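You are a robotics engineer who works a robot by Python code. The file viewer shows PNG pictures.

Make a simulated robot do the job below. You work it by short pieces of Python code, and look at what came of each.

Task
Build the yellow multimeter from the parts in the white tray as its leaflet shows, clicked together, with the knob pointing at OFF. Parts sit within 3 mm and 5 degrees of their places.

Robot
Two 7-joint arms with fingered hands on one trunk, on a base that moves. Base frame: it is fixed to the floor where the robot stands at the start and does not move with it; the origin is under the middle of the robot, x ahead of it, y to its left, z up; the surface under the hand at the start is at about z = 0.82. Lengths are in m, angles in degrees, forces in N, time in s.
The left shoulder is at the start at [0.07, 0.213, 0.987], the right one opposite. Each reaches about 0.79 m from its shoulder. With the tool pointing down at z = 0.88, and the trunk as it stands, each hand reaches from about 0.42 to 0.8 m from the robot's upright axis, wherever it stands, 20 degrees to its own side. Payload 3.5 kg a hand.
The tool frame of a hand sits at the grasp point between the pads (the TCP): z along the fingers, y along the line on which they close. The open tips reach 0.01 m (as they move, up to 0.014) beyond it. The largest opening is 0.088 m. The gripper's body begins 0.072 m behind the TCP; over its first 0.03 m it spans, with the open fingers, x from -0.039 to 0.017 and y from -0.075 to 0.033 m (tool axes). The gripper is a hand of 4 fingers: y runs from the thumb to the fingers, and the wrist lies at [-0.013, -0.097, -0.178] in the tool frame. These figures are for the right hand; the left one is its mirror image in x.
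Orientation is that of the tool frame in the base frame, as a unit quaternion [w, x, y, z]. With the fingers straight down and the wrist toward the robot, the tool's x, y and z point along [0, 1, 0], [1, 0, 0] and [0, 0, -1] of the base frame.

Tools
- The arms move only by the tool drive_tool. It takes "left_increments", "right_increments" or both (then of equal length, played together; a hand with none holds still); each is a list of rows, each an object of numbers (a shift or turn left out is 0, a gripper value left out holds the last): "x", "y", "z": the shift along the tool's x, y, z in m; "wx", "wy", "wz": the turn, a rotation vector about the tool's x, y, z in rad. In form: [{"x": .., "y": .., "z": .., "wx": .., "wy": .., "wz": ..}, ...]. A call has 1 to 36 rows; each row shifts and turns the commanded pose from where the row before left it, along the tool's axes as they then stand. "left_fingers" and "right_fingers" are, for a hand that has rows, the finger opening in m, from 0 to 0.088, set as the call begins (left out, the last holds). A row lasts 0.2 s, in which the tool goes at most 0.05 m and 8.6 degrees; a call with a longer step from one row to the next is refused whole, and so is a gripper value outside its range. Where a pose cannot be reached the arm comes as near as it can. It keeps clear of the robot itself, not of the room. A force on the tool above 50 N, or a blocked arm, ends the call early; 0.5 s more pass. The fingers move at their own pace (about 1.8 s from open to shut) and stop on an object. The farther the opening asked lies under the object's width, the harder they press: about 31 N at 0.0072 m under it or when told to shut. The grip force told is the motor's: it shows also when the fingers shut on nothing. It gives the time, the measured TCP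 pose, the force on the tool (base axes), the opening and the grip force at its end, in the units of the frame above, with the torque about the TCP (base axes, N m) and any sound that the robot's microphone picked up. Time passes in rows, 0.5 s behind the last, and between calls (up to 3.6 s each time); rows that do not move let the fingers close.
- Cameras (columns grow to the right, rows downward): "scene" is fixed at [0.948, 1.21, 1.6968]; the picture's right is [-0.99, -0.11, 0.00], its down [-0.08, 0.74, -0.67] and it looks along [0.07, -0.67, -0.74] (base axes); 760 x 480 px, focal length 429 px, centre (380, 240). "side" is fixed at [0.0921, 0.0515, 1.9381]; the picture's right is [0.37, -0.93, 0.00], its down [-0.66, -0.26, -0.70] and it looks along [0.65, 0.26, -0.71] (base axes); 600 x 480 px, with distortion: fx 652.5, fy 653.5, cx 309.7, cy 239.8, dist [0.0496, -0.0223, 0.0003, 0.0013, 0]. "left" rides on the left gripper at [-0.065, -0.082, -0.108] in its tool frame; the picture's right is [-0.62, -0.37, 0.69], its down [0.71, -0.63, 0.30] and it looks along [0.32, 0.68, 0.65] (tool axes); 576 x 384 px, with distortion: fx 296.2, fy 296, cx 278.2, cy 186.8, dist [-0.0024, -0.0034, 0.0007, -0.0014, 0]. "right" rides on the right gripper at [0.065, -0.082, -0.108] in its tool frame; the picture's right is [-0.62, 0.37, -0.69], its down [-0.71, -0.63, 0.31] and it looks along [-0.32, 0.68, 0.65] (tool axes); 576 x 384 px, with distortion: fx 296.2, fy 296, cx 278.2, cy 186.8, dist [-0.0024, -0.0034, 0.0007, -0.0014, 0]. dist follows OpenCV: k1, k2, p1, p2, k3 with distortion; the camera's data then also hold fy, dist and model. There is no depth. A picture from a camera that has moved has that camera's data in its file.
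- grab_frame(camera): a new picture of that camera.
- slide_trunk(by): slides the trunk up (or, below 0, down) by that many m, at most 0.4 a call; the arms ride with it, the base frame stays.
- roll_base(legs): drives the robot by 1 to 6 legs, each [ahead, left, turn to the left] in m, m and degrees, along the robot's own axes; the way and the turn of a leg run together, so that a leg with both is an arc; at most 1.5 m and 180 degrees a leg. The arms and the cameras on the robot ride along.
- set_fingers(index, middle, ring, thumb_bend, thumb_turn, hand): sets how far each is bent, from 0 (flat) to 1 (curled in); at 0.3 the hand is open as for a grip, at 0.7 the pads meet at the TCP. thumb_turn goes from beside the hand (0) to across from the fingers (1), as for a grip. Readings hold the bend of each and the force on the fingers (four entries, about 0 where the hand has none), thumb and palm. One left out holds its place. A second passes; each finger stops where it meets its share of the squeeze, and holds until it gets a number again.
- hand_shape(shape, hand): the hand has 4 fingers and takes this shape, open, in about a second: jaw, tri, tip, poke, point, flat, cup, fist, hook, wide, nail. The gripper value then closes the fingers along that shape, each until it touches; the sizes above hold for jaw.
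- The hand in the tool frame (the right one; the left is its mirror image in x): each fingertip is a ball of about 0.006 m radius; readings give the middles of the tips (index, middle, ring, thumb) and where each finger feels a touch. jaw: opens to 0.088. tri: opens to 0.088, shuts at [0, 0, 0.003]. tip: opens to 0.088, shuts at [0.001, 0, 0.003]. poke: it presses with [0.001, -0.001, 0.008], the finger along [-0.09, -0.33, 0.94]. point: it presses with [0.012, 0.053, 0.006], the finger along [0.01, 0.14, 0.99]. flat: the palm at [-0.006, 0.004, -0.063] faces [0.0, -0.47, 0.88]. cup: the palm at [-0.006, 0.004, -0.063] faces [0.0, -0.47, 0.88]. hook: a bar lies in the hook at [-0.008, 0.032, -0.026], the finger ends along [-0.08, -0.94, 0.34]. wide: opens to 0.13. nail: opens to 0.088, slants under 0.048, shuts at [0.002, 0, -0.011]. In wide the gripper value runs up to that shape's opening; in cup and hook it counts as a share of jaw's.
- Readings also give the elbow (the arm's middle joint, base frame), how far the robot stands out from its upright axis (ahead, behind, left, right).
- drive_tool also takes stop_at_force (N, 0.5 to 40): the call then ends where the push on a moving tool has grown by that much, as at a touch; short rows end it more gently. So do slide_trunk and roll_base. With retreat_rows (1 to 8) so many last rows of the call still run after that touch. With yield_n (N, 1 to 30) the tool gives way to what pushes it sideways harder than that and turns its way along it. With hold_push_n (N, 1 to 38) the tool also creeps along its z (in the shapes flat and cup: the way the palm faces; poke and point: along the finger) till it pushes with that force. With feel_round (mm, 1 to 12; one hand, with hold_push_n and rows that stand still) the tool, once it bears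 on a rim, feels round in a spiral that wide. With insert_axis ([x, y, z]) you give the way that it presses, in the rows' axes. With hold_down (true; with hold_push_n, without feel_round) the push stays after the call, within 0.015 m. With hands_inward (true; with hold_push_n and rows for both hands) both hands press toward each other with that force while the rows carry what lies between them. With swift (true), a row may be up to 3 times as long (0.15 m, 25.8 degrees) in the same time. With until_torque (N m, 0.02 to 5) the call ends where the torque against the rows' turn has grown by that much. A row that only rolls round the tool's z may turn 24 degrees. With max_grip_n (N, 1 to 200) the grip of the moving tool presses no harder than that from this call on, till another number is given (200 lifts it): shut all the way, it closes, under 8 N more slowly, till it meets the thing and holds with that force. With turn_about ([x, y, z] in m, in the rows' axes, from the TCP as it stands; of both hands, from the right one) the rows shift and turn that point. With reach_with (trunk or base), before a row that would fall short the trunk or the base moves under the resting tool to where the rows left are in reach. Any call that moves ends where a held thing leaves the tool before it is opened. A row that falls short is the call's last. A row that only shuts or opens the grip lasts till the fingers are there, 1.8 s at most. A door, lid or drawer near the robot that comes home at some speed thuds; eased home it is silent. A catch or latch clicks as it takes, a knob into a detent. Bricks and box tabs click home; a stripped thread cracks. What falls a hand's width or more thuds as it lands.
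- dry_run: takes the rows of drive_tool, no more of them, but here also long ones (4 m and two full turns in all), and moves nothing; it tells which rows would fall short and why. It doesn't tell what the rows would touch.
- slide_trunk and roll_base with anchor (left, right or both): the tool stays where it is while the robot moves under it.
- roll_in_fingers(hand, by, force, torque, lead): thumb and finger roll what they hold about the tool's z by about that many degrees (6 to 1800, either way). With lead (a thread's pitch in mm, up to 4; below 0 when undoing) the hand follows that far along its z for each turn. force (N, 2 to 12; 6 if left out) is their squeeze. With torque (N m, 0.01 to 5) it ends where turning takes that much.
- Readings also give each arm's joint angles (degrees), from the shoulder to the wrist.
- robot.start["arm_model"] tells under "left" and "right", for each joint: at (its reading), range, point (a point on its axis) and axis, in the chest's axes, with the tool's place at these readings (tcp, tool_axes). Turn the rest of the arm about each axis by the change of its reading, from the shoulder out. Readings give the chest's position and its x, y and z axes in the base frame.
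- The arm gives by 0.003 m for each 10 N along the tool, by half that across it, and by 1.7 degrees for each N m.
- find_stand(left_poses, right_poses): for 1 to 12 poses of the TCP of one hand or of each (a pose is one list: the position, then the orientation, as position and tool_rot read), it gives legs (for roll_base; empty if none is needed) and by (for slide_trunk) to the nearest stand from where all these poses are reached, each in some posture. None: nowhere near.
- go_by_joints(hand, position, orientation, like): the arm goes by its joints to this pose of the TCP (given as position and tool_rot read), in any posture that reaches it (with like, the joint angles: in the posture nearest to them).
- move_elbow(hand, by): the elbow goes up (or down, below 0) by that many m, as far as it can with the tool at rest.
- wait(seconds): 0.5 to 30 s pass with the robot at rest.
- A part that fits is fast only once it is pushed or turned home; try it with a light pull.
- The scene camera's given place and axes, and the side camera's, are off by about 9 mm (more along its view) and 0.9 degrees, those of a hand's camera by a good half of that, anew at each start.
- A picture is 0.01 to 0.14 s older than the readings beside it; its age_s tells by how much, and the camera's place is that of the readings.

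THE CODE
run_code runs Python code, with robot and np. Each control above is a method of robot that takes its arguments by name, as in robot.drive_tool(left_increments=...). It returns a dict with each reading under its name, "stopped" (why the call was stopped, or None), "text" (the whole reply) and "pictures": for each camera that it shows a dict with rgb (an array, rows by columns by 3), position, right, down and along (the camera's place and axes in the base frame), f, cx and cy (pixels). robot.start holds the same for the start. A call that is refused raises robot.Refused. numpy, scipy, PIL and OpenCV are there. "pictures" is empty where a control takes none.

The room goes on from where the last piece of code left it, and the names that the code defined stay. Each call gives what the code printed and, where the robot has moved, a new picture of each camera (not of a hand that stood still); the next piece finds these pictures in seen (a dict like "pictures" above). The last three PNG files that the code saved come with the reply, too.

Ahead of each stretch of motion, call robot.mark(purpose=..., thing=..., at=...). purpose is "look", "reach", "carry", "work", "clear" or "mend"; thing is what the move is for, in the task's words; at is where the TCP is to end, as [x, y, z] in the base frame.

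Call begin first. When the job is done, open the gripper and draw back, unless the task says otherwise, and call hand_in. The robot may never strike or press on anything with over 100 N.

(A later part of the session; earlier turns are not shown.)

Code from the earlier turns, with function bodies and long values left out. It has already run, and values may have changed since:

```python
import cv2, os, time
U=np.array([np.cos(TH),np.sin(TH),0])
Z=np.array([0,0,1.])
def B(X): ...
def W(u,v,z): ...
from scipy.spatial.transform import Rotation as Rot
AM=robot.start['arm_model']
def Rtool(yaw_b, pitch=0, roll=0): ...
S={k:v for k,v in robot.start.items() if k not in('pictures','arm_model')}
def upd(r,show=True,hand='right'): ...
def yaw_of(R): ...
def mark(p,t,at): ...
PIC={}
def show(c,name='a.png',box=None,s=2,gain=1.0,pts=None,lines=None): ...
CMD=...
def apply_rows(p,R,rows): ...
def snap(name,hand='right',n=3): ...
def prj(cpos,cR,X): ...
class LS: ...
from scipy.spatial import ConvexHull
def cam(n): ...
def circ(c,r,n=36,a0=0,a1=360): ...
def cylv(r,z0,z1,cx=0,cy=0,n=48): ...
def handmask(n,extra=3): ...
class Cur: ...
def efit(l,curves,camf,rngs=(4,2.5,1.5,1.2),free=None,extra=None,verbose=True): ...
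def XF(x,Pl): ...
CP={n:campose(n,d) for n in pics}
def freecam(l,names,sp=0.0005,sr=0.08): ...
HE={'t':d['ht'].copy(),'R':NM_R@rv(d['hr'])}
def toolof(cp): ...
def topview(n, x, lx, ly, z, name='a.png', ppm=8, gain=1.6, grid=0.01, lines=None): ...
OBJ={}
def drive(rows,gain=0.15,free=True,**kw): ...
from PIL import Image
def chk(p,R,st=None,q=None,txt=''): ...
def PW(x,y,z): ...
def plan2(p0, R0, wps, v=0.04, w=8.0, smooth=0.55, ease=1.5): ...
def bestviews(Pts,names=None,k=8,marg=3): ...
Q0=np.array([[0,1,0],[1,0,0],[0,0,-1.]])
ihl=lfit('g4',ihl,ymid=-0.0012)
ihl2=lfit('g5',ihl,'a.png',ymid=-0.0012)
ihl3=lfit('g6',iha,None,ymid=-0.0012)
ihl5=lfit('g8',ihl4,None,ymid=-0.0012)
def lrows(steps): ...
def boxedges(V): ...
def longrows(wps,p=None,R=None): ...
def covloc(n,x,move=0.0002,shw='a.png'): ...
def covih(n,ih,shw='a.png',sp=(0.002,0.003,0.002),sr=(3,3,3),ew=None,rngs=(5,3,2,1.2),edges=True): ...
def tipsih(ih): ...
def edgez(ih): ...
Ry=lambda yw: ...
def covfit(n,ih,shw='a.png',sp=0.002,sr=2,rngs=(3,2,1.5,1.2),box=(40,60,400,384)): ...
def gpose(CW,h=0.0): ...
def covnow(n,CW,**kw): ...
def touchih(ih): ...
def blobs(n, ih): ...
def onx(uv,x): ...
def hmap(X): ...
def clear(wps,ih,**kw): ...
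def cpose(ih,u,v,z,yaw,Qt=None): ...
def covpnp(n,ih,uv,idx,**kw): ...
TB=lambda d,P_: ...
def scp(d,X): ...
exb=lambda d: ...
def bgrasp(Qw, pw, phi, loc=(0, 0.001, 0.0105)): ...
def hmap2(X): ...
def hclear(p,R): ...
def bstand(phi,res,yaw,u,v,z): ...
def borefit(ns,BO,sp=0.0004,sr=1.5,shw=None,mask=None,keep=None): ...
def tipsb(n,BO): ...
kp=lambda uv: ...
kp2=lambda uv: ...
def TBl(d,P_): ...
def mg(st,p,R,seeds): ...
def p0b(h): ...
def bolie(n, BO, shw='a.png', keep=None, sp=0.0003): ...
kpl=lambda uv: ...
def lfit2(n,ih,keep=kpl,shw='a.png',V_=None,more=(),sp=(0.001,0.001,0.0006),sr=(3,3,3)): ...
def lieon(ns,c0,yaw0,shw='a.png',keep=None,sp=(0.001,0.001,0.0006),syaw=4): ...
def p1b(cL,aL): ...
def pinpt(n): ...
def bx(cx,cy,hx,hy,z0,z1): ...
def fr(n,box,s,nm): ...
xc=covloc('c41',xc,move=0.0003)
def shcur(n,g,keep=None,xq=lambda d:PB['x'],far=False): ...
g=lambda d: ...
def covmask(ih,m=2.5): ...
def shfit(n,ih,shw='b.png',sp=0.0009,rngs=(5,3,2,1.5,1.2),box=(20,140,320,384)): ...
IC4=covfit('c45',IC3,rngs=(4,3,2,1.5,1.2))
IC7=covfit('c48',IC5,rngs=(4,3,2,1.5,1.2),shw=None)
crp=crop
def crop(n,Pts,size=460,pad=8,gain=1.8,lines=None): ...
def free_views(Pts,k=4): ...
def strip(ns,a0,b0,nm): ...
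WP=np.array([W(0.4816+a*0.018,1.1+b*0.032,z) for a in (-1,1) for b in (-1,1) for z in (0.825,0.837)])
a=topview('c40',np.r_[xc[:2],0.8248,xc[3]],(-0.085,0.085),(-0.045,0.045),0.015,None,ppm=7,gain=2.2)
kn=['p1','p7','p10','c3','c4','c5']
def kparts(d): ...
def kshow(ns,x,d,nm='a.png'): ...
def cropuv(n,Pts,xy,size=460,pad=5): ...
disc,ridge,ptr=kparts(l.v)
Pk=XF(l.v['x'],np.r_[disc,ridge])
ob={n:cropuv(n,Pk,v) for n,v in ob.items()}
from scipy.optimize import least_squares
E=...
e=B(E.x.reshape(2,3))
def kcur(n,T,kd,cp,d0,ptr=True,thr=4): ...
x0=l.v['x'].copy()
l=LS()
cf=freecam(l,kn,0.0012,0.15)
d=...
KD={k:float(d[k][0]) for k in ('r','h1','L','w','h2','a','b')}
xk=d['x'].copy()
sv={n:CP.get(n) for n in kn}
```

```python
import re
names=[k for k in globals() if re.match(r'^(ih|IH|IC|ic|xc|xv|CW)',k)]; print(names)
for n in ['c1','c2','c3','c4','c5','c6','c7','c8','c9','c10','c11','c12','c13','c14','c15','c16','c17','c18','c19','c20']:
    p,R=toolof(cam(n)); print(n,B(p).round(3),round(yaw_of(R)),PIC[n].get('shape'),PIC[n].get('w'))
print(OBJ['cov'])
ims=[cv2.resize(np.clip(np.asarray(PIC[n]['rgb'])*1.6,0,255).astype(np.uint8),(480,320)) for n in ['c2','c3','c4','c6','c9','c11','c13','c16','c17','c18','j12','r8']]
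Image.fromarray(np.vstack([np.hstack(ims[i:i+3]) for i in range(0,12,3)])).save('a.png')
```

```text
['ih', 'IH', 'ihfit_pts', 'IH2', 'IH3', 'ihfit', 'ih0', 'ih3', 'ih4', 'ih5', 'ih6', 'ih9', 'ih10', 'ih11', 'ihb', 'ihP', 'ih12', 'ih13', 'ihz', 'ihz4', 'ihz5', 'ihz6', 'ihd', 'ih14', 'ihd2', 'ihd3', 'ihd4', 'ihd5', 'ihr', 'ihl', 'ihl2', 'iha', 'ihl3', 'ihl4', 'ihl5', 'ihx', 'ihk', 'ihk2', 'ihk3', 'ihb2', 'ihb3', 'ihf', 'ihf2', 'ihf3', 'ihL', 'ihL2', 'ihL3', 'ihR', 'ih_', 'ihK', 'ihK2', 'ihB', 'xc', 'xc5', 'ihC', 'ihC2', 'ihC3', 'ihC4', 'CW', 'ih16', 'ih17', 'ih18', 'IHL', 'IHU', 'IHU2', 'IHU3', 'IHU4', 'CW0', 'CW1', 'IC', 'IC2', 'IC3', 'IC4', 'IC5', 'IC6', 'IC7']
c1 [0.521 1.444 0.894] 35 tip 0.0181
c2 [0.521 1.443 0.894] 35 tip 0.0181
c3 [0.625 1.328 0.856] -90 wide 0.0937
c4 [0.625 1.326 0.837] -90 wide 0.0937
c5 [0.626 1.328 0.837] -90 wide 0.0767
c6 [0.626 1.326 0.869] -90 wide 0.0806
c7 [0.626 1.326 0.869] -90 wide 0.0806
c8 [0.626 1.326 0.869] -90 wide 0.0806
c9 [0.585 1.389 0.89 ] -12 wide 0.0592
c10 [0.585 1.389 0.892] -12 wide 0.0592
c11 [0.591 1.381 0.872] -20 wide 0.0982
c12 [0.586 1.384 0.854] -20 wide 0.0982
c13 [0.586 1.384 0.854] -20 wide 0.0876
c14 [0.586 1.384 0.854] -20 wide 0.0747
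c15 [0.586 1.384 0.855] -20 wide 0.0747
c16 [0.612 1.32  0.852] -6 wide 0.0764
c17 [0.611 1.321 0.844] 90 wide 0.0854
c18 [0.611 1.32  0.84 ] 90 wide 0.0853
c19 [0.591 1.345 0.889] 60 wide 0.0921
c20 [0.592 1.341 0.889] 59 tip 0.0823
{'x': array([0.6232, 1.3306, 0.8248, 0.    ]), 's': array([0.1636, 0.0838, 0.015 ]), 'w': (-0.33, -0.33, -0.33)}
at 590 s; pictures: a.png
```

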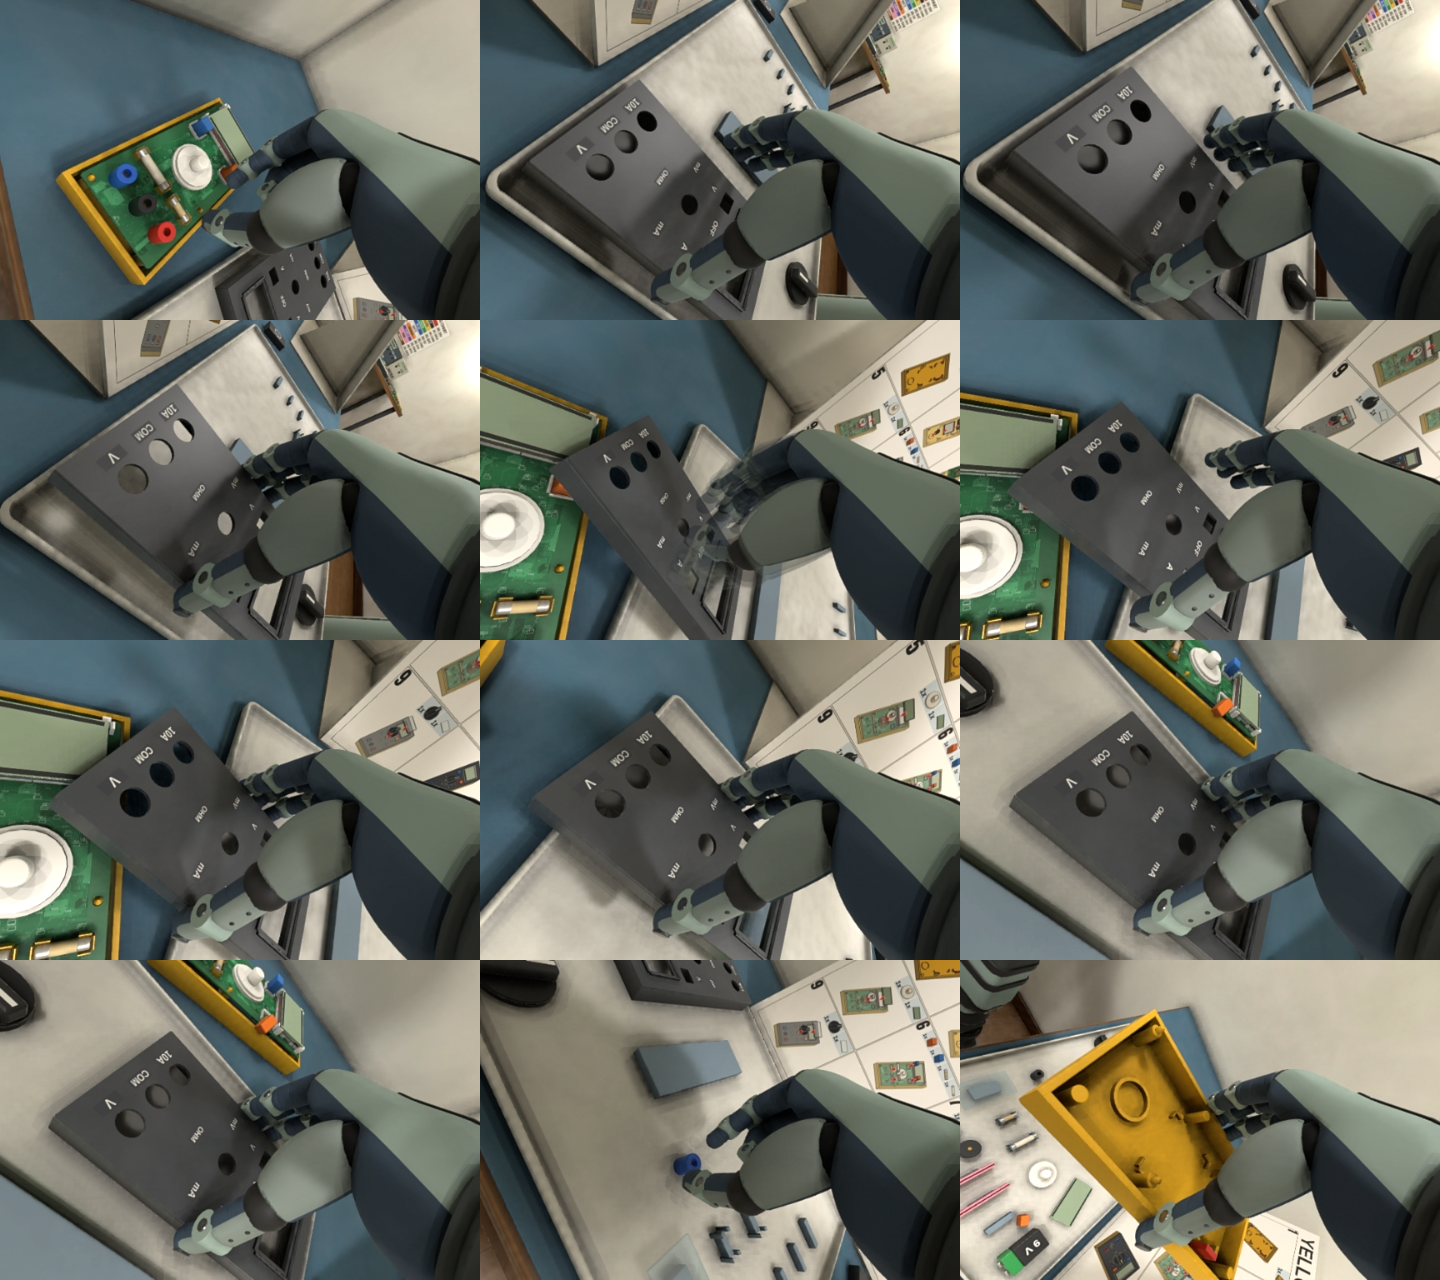

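```python
xo=np.array([0.6232,1.3306,0.8248,np.pi]); RP=XF(xo,bx(0.054,0,0.019,0.033,0.015,0.017))
pre=[n for n in PIC if not (n[0]=='c' and n[1:].isdigit() and int(n[1:])>4)]
def handfree(n,Pts):
    uv=prj(*cam(n),Pts); m=handmask(n); q=np.clip(uv.round().astype(int),0,[575,383]); return m[q[:,1],q[:,0]]
bv=bestviews(RP,pre,k=60); print([(round(a),b) for a,b,c in bv])
ims=[crop(n,RP,size=290,gain=2.0,pad=3) for _,n,_ in bv[:25]]
while len(ims)%5: ims.append(ims[0]*0)
Image.fromarray(np.vstack([np.hstack(ims[i:i+5]) for i in range(0,len(ims),5)])).save('a.png')
```

```text
[(73, 'c3'), (59, 'h4'), (51, 'p5'), (51, 'p6'), (50, 'p3'), (50, 'p2'), (49, 'p1'), (49, 'p4'), (47, 'p7'), (47, 'p9'), (47, 'p8'), (46, 'p10'), (41, 'k7'), (27, 'b4'), (27, 'r8'), (26, 'b1'), (26, 'b2'), (26, 'b3')]
at 590 s; pictures: a.png
```

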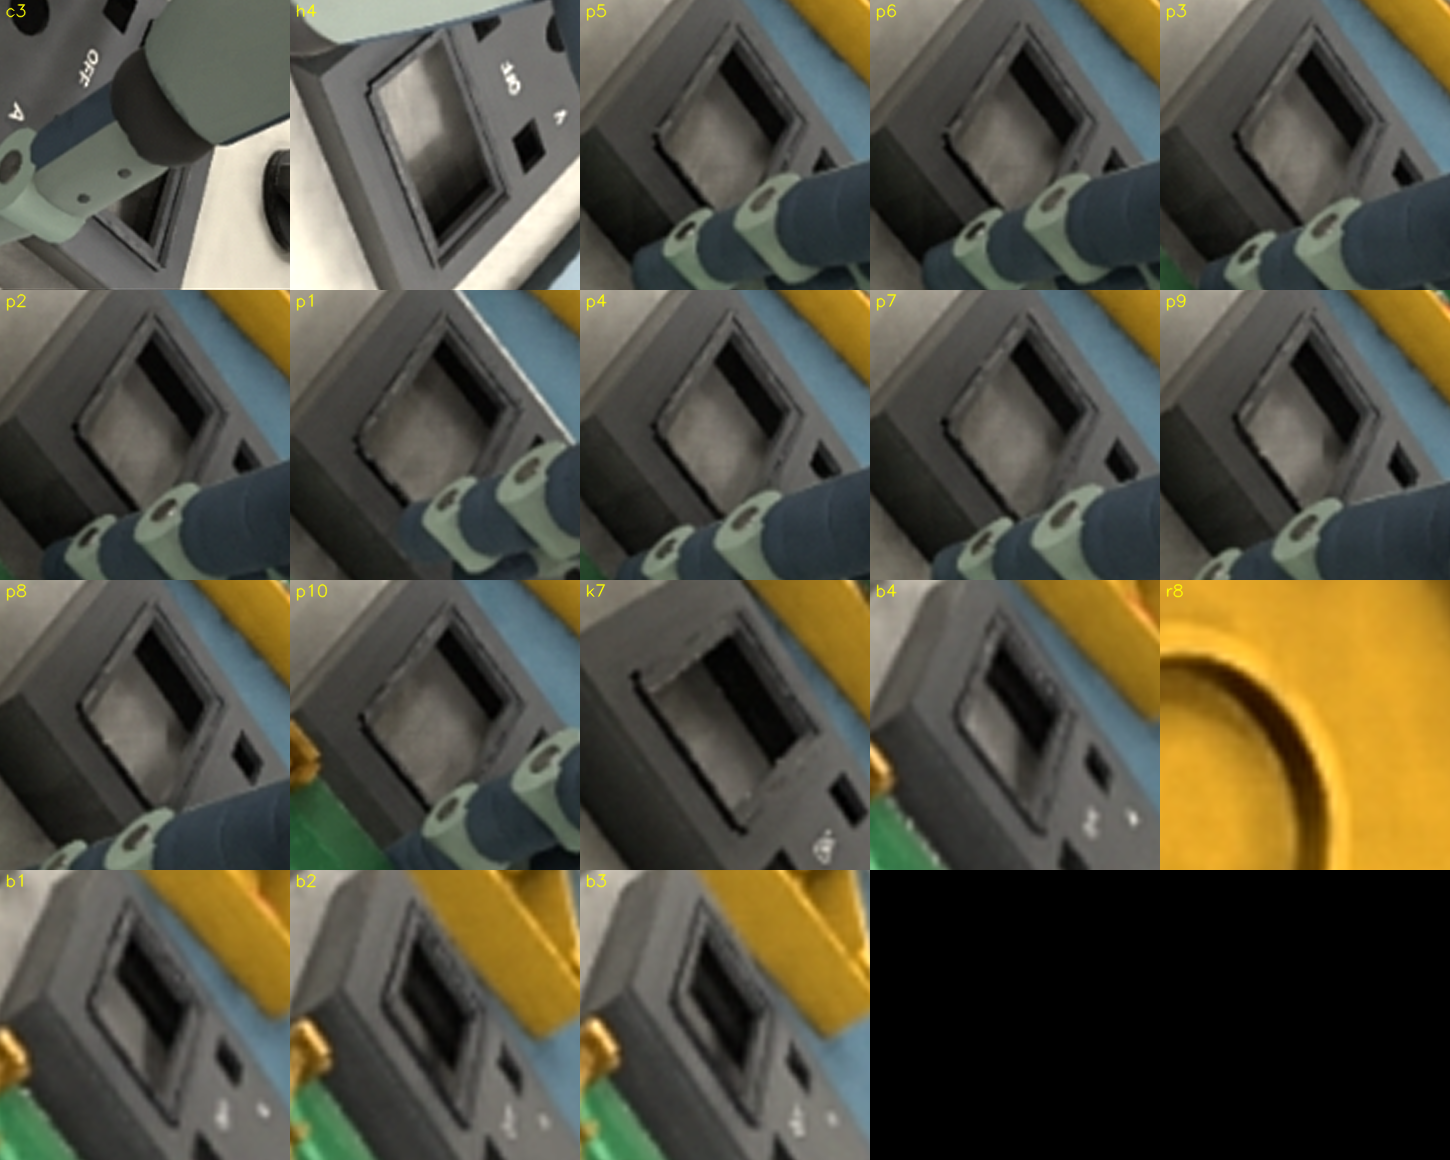

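```python
def topih(n,ih,lx,ly,z,ppm=14,gain=2.4,grid=0.005):
    xs=np.arange(lx[1],lx[0],-1e-3/ppm); ys=np.arange(ly[1],ly[0],-1e-3/ppm); xx,yy=np.meshgrid(xs,ys,indexing='ij')
    uv=prj(HE['t'],HE['R'],np.stack([xx,yy,0*xx+z],-1).reshape(-1,3)@ih[1].T+ih[0]).reshape(*xx.shape,2).astype(np.float32)
    im=np.clip(cv2.remap(np.asarray(PIC[n]['rgb']),uv[...,0],uv[...,1],cv2.INTER_CUBIC)*gain,0,255).astype(np.uint8)
    f=lambda a,b:(int(round((ly[1]-b)*1e3*ppm)),int(round((lx[1]-a)*1e3*ppm)))
    for a in np.arange(np.ceil(lx[0]/grid)*grid,lx[1],grid):
        cv2.putText(im,'%d'%round(a*1e3),(2,f(a,0)[1]+4),0,0.42,(0,255,255),1,cv2.LINE_AA)
        for b in np.arange(np.ceil(ly[0]/grid)*grid,ly[1],grid): cv2.drawMarker(im,f(a,b),(0,255,255),cv2.MARKER_CROSS,5,1)
    for b in np.arange(np.ceil(ly[0]/grid)*grid,ly[1],grid): cv2.putText(im,'%d'%round(b*1e3),(f(0,b)[0]-10,12),0,0.42,(0,255,255),1,cv2.LINE_AA)
    return im
a=np.hstack([topih(n,i,(0.030,0.084),(-0.044,0.004),0.015) for n,i in (('c45',IC4),('c48',IC7))]); Image.fromarray(a).save('a.png')
b=np.hstack([topview(n,xo,(0.03,0.084),(-0.044,0.044),0.015,None,ppm=8,gain=2.2,grid=0.005) for n in ('h4','p8')]); Image.fromarray(b).save('b.png')
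```

```text
at 590 s; pictures: a.png, b.png
```

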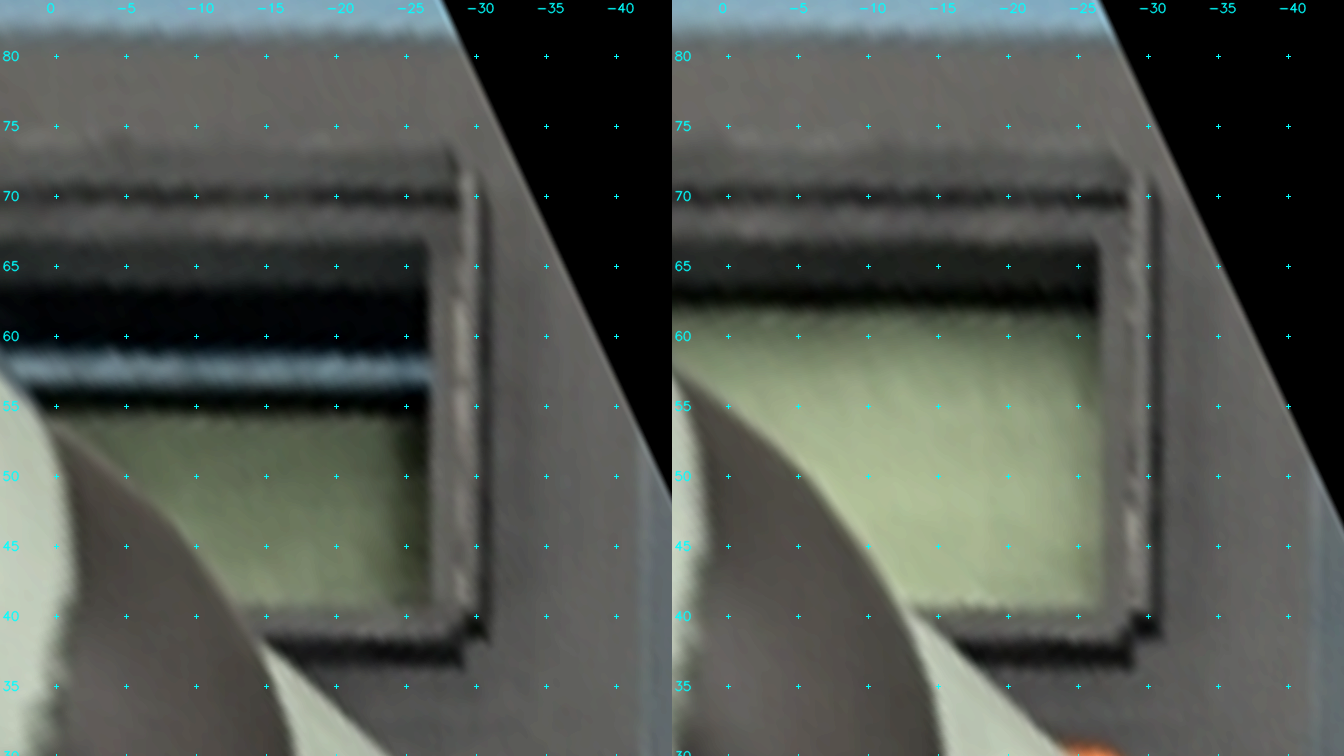

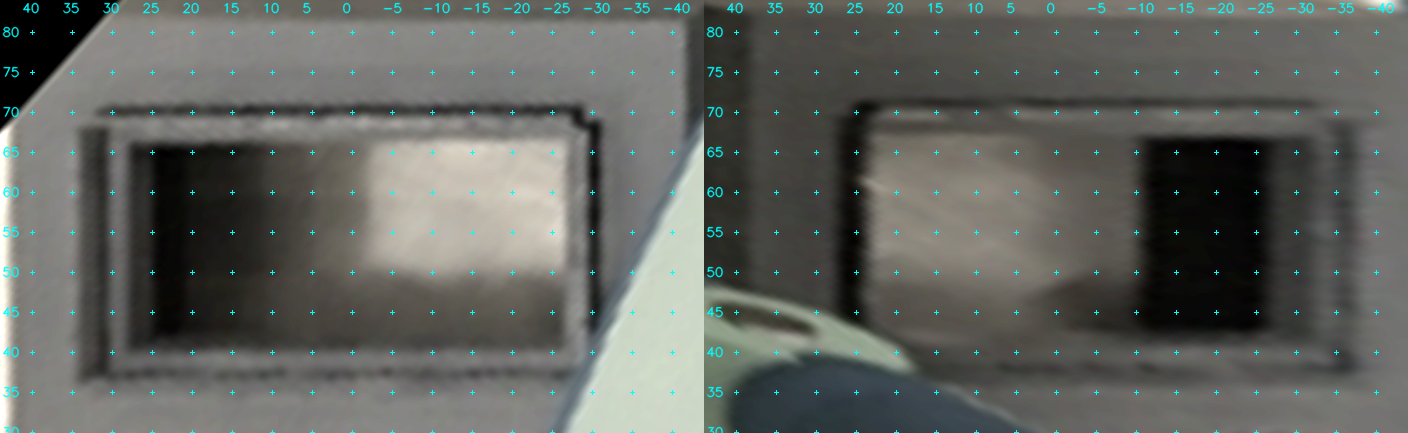

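```python
for n in ['g1','g2','g3','g4','g5','g8','g9']: print(n,PIC[n]['w'],(PIC[n]['tips'][[0,3]]*1e3).round(1).tolist())
for i in (ihl,ihl2,ihl3,ihl5): print((i[0]*1e3).round(2),Rot.from_matrix(Q0.T@i[1]).as_euler('xyz',degrees=True).round(1))
print(Q0)
a=np.vstack([np.hstack([crp(n,(215,160,335,300),5,1.6) for n in r_]) for r_ in (('g2','g3'),('g5','g9'))]); Image.fromarray(a).save('a.png')
def enh(n,Pts,size=700,pad=3,lines=None):
    im=crop(n,Pts,size=size,pad=pad,gain=1.0).astype(np.float32); m=np.median(im.reshape(-1,3),0); im=np.clip((im-m)*5+128,0,255).astype(np.uint8)
    if lines:
        uv=prj(*cam(n),Pts); c=(uv.min(0)+uv.max(0))/2; h=(uv.max(0)-uv.min(0)).max()/2+pad; s=size/(2*h)
        for L in lines: cv2.polylines(im,[(((prj(*cam(n),L)-c)*s+size/2)*16).astype(np.int32)],False,(255,0,255),1,cv2.LINE_AA,4)
    return im
print([(round(a),b) for a,b,c in bestviews(WP,k=20)])
Image.fromarray(np.vstack([np.hstack([enh(n,WP) for n in r_]) for r_ in (('b2','d11'),('f1','j12'))])).save('b.png')
```

```text
g1 0.0822 [[-0.9, 49.0, 2.4], [-0.3, -48.9, 2.2]]
g2 0.0438 [[0.4, 27.7, -9.7], [-0.3, -28.7, -11.1]]
g3 0.0284 [[2.4, 19.7, -9.3], [0.2, -22.7, -11.1]]
g4 0.0279 [[2.4, 19.7, -9.3], [0.2, -22.7, -11.1]]
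g5 0.0278 [[2.4, 19.7, -9.3], [0.2, -22.7, -11.1]]
g8 0.0269 [[2.8, 19.0, -9.8], [1.6, -22.2, -10.8]]
g9 0.0424 [[1.7, 27.1, -10.1], [0.9, -27.3, -12.0]]
[ 1.83 -1.25 -3.84] [-4.2  1.5  0.1]
[ 1.66 -1.23 -3.63] [-7.3  1.7 -0.2]
[ 2.11 -1.23 -3.26] [-7.6  1.  -1.9]
[ 1.97 -1.21 -3.25] [-7.8  1.4 -1.6]
[[ 0.  1.  0.]
 [ 1.  0.  0.]
 [ 0.  0. -1.]]
[(84, 'b2'), (83, 'b3'), (76, 'b1'), (76, 'b4'), (73, 'd12'), (72, 'd14'), (72, 'd13'), (71, 'd11'), (70, 'd15'), (32, 'c5'), (32, 'c4'), (32, 'c3'), (32, 'c6'), (32, 'c7'), (32, 'c8')]
at 590 s; pictures: a.png, b.png
```

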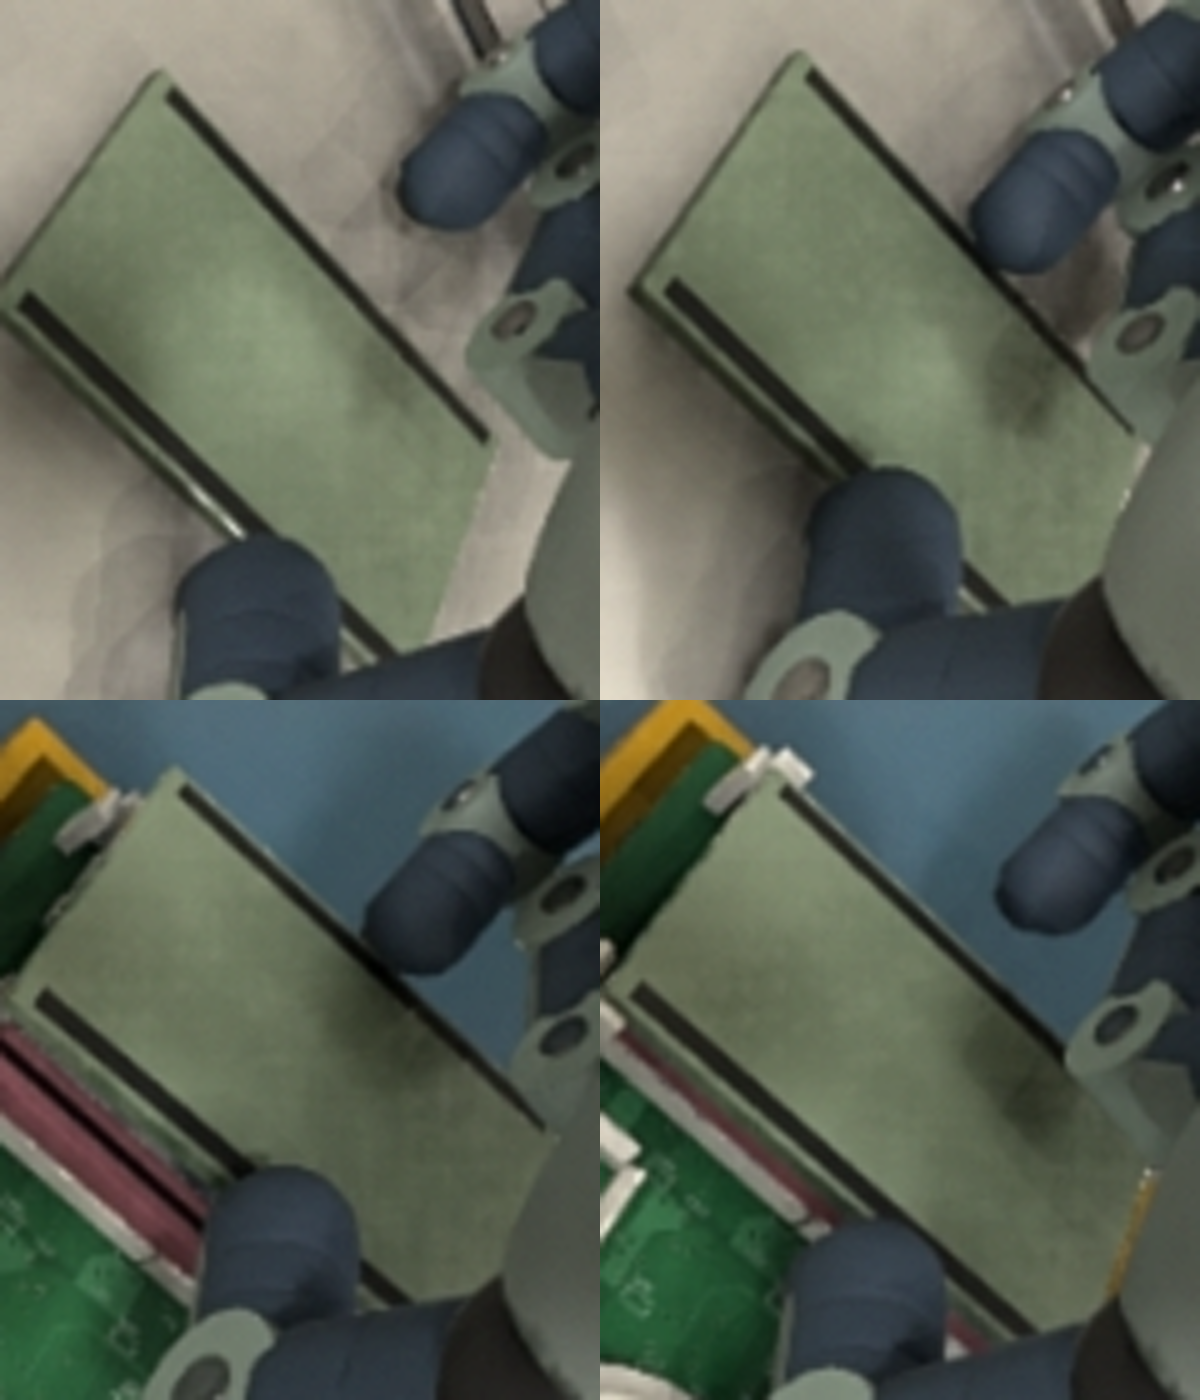

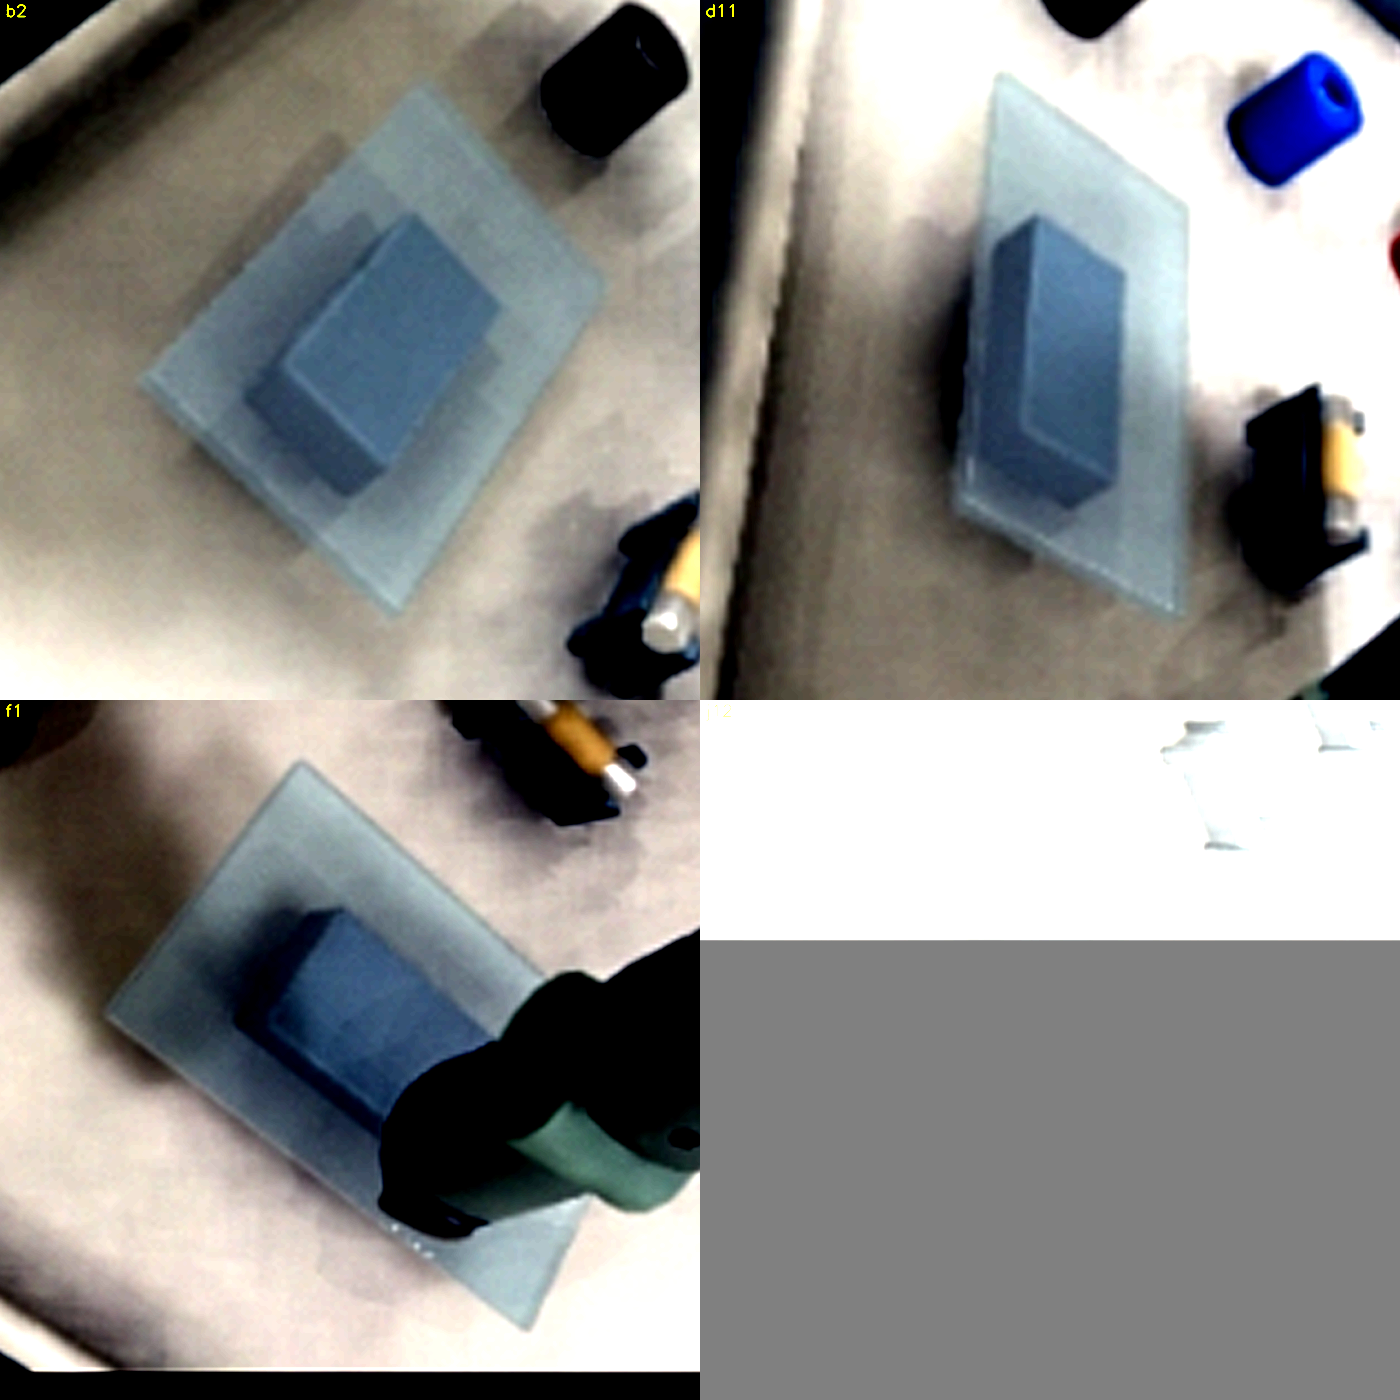

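```python
wn=['b1','b2','b4','d11','d12','d15','f1','f2']
l=LS(); l.add('x',[0.4816,1.100,0.8248,0.004],[0.002,0.002,1e-5,0.03]); l.add('s',[0.0146,0.0287,0.0015],[0.001,0.001,0.001]); l.add('h',[0.008],0.002); l.add('q',[0,0,0.007,0.014],0.002)
cf=freecam(l,wn,0.0008,0.12)
WV=lambda d:bx(0,0,d['s'][0],d['s'][1],d['h'][0],d['h'][0]+d['s'][2]); RV=lambda d:bx(*d['q'],0,d['h'][0])
cs=[]
for n in wn:
    cs.append(Cur(n,lambda d:XF(d['x'],WV(d)),(-1,0.3,0.7),hull=True,thr=1.0))
    cs.append(Cur(n,lambda d:XF(d['x'],RV(d)),(-0.7,-0.3,0.0),hull=True,thr=1.5))
d=efit(l,cs,cf,rngs=(5,3,2,1.5,1.2))
print(d['x'],(d['s']*2e3).round(2),d['h'],(d['q']*1e3).round(2),(l.sd['s']*1e3).round(2),l.sd['h'])
sv={n:CP.get(n) for n in wn}
for n in wn: CP[n]=cf(n,d); print(n,(B(d['dp'+n])*1e3).round(1),end='; ')
Ls=boxedges(XF(d['x'],WV(d)))+boxedges(XF(d['x'],RV(d)))
Image.fromarray(np.vstack([np.hstack([enh(n,WP,lines=Ls) for n in r_]) for r_ in (('b2','d11'),('f1','d15'))])).save('b.png')
for n in wn:
    if sv[n] is None: CP.pop(n)
    else: CP[n]=sv[n]
WD={k:d[k].copy() for k in ('x','s','h','q')}
```

```text
fit b1 n 128 med|e| 0.18 rms 0.32
  fit b2 n 135 med|e| 0.21 rms 0.31
  fit b4 n 123 med|e| 0.19 rms 0.27
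  fit d11 n 125 med|e| 0.20 rms 0.30
  fit d12 n 126 med|e| 0.15 rms 0.28
  fit d15 n 110 med|e| 0.16 rms 0.31
  fit f1 n 144 med|e| 0.19 rms 0.32
  fit f2 n 196 med|e| 0.18 rms 0.31
[0.4818 1.1    0.8248 0.0065] [29.51 57.31  5.13] [0.0076] [-0.13 -0.01  6.84 14.71] [0.03 0.06 0.06] [0.0001]
b1 [ 0.5  1.3 -0.9]; b2 [-0.2  0.7  0.5]; b4 [ 0.4  0.7 -0.7]; d11 [-0.3 -0.2  0.7]; d12 [ 0.8 -1.2  0.3]; d15 [-0.2 -1.5  0.8]; f1 [-0.3  0.3 -0.2]; f2 [-0.2  0.3 -0.4];
at 590 s; pictures: b.png
```

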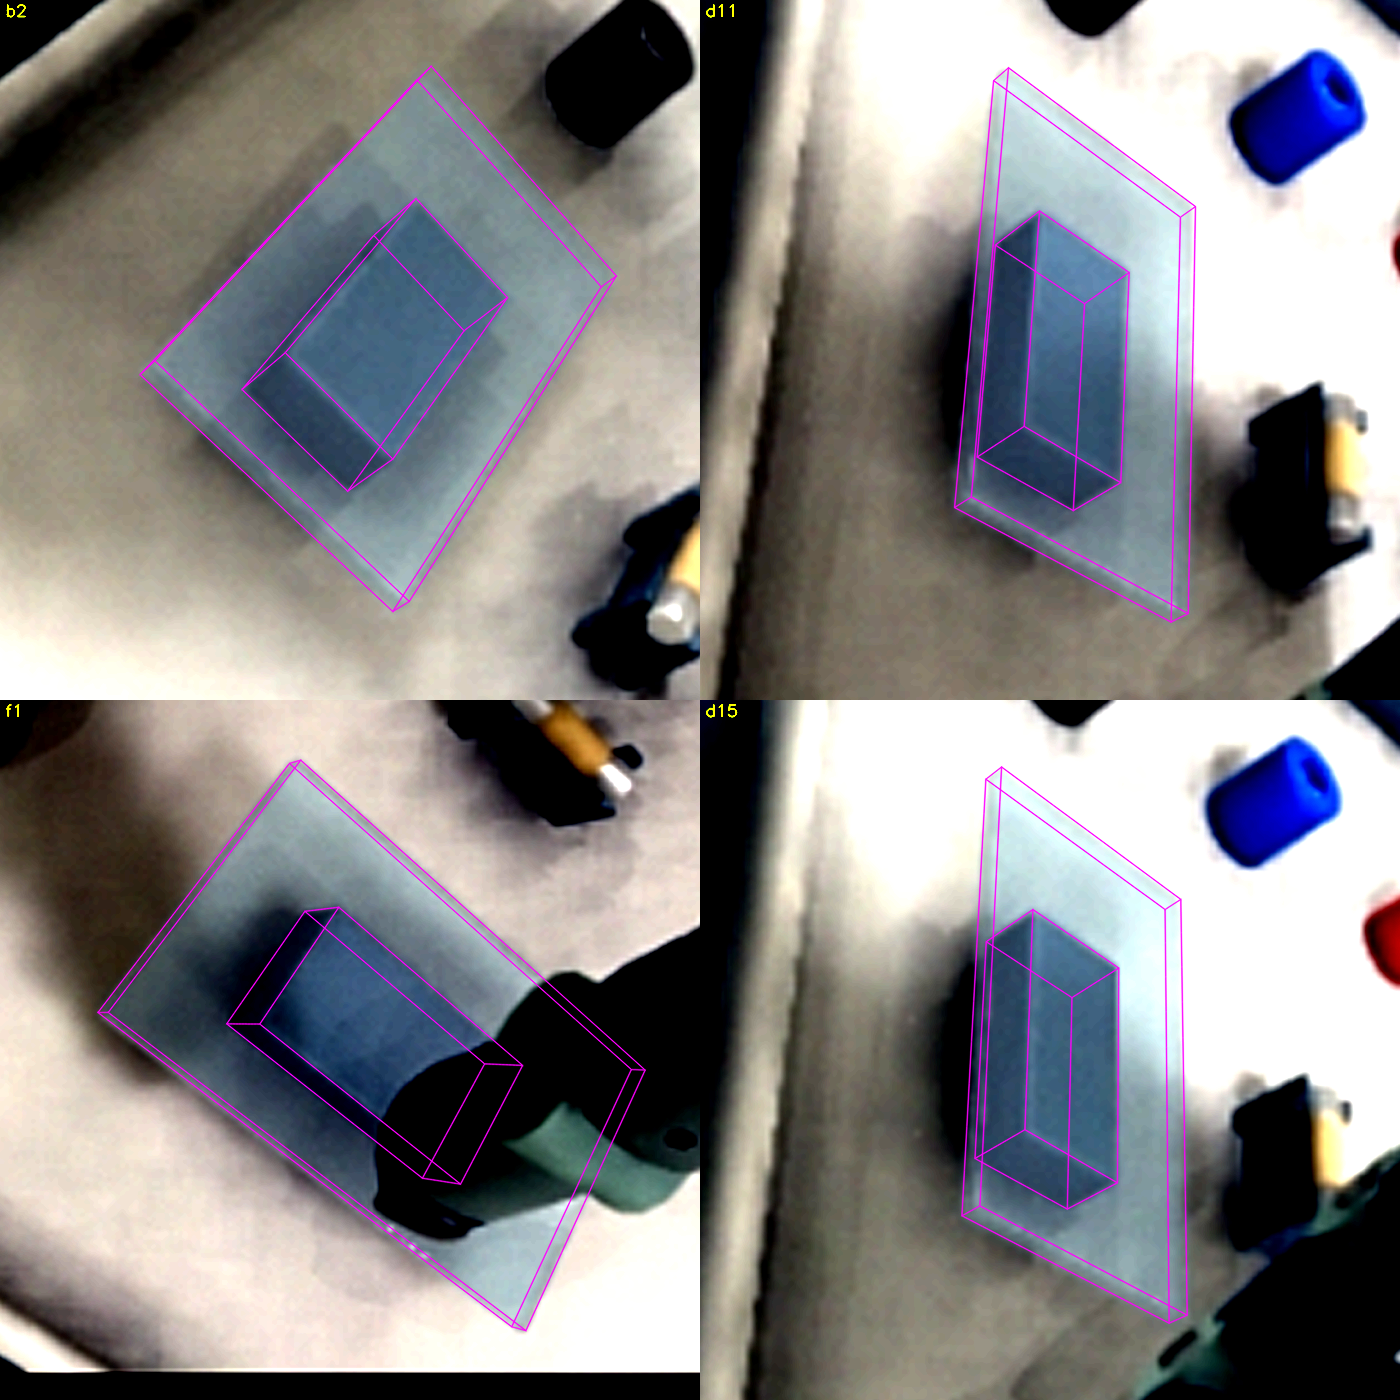

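```python
print(S['right_joint angles'],S['robot x, y, heading'])
RW=Rtool(0.4,-1.5,6); pW=W(0.4818,1.100,0.8324)-RW@np.array([0.0017,-0.0012,-0.0046])
RWp=Rtool(20,-1.5,6); pWp=PW(0.0538,0,0.0135)-RWp@np.array([0.0017,-0.0012,-0.0046])
pm=W(0.565,1.36,0.885); Rm=Rtool(85)
way=[(CMD['p']+Z*0.03,CMD['R']),(pm,Rm),(W(0.50,1.16,0.875),Rtool(20,0,4)),(pW+Z*0.025,RW),(pW,RW),(pW+Z*0.045,RW),(W(0.56,1.35,0.88),Rtool(15,-1.5,6)),(pWp+Z*0.02,RWp),(pWp,RWp)]
q=np.array(S['right_joint angles'])
for p_,R_ in way: q=chk(p_,R_,q=q)
print(robot.dry_run(right_increments=longrows(way))['text'])
```

```text
[97.6, 7.5, 32.6, 88.5, -4.1, -9.4, -90.1] [0.7716, 1.0342, -7.9]
 [ 95.  16.  48.  92.  13. -10. -98.] err 0.0mm 0.0deg elbow [0.567 1.17  1.263] wrist [0.582 1.387 1.065]
 [103.  35.  36. 111.   5.   8. -88.] err 0.0mm 0.0deg elbow [0.567 1.069 1.286] wrist [0.569 1.262 1.063]
 [ 86.  80.  25. 142. -28.  54. -99.] err 0.0mm 0.0deg elbow [0.445 0.872 1.223] wrist [0.418 1.103 1.052]
 [  10.   81.   83.  140.  -64.   51. -119.] err 0.1mm 0.0deg elbow [0.397 0.854 1.179] wrist [0.382 1.067 1.026]
 [  11.   78.   82.  134.  -62.   50. -115.] err 0.0mm 0.0deg elbow [0.398 0.859 1.165] wrist [0.382 1.067 1.001]
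 [  10.   83.   84.  144.  -66.   52. -121.] err 0.1mm 0.0deg elbow [0.396 0.85  1.192] wrist [0.382 1.067 1.046]
 [  13.   33.  128.  123.  -20.   82. -131.] err 0.0mm 0.0deg elbow [0.4   1.015 1.003] wrist [0.47  1.294 1.053]
 [85.  7. 64. 89. 53. 42. -7.] err 0.0mm 0.0deg elbow [0.55  1.222 1.217] wrist [0.51  1.429 1.045]
 [ 78.   9.  70.  86.  51.  47. -15.] err 0.0mm 0.0deg elbow [0.548 1.209 1.184] wrist [0.51  1.429 1.025]
right hand would fall short: row 6 (row 6: joint 4 at its end (1 is at the shoulder); short by 0.003 m and 0.0 degrees; another posture of the arm reaches the last pose; with reach_with the robot looks for a place from which the rows are in reach)
right fingertips at the last pose, as now bent (base frame): [[1.323, 0.973, 0.849], [1.319, 0.959, 0.849], [1.316, 0.945, 0.849], [1.229, 0.986, 0.848]]
at 590 s; pictures: scene, side
```

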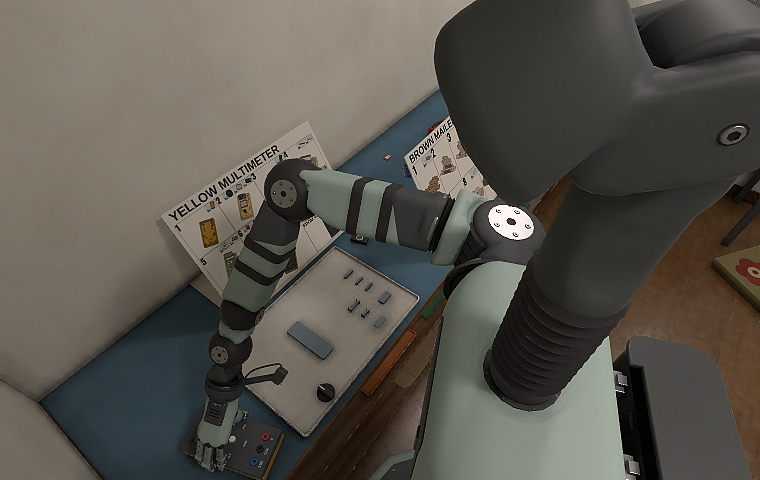

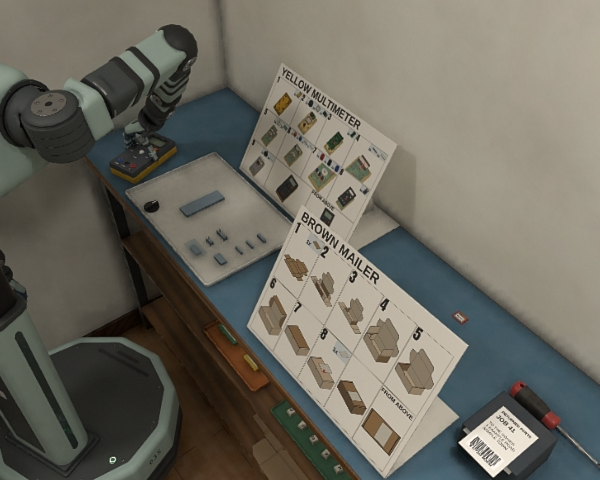

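```python
print(np.array(AM['right']['range']).round(0).tolist())
way=[(CMD['p']+Z*0.03,CMD['R']),(pm,Rm),(W(0.55,1.25,0.88),Rtool(50,0,2)),(W(0.52,1.15,0.872),Rtool(15,-1,5)),(pW+Z*0.024,RW),(pW,RW),(pW+Z*0.016,RW),(W(0.51,1.14,0.868),Rtool(5,-1.5,6)),(W(0.56,1.25,0.88),Rtool(10,-1.5,6)),(W(0.58,1.38,0.884),Rtool(17,-1.5,6)),(pWp+Z*0.02,RWp),(pWp,RWp)]
print(robot.dry_run(right_increments=longrows(way))['text'])
for h in (0.03,0.035):
    print(h,robot.dry_run(right_increments=longrows(way[:4]+[(pW+Z*h,RW),(pW-Z*0.004-U*0.004,Rtool(-2,-3,8))]))['text'][:200])
```

```text
[[-66.0, 170.0], [-23.0, 147.0], [-147.0, 147.0], [2.0, 144.0], [-84.0, 84.0], [-115.0, 115.0], [-172.0, 172.0]]
every row is in reach
right fingertips at the last pose, as now bent (base frame): [[1.323, 0.973, 0.849], [1.319, 0.959, 0.849], [1.316, 0.945, 0.849], [1.229, 0.986, 0.848]]
0.03 every row is in reach
right fingertips at the last pose, as now bent (base frame): [[1.017, 0.676, 0.822], [1.008, 0.666, 0.821], [1.0, 0.654, 0.821], [0.935, 0.724, 0.818]]
0.035 every row is in reach
right fingertips at the last pose, as now bent (base frame): [[1.017, 0.676, 0.822], [1.008, 0.666, 0.821], [1.0, 0.654, 0.821], [0.935, 0.724, 0.818]]
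at 590 s; pictures: scene, side
```

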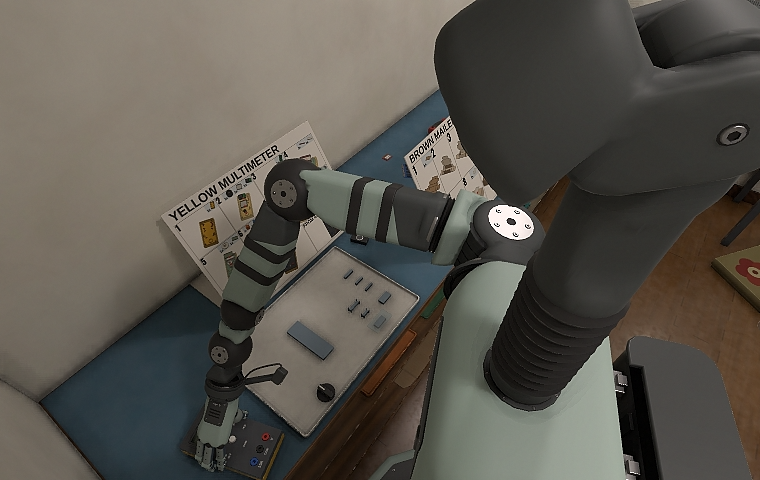

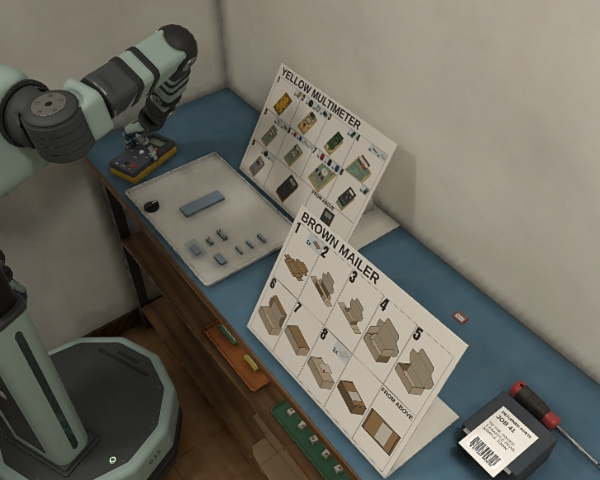

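```python
mark('clear','cover',pm)
p0=CMD['p'].copy(); R0=CMD['R'].copy()
rows=lrows([(0,0,-1.8),(0,0,0),(0,0,0)]); pa,Ra=apply_rows(p0,R0,rows)
rows+=plan2(pa,Ra,[(pa+Z*0.034,R0,0.012),(pm,Rm,0.035)],w=8)[0]
t=robot.dry_run(right_increments=rows)['text']; assert 'every row' in t,t
r=drive(rows,right_fingers=0.102,gain=0.3)
snap('w1',n=5)
mark('reach','window',pW)
upd(robot.hand_shape(shape='nail',hand='right'))
c=prj(*cam('w1'),PW(0,0,0)[None])[0]; print(c)
show(PIC['w1'],'a.png',(c[0]-120,c[1]-110,c[0]+110,c[1]+110),6,1.8)
```

```text
t 592.3 stop None | right B [0.5634 1.3607 0.8851] yaw 85.2 F [0.2, -0.3, -0.1] w 0.0999 gf 0.1
    right joints allow a turn about the tool's z of: [280.0, -140.0]
   cmd [0.565 1.36  0.885] meas-cmd mm [-1.6  0.7  0.1] deg [-0.09 -0.14  0.15] chest z 1.2525
t 593.2 stop None | right B [0.5634 1.3611 0.8851] yaw 85.3 F [0.0, 1.0, -0.3] w 0.082 gf 0.1
[267.419  121.0557]
at 593 s; pictures: scene, right, side, a.png
```

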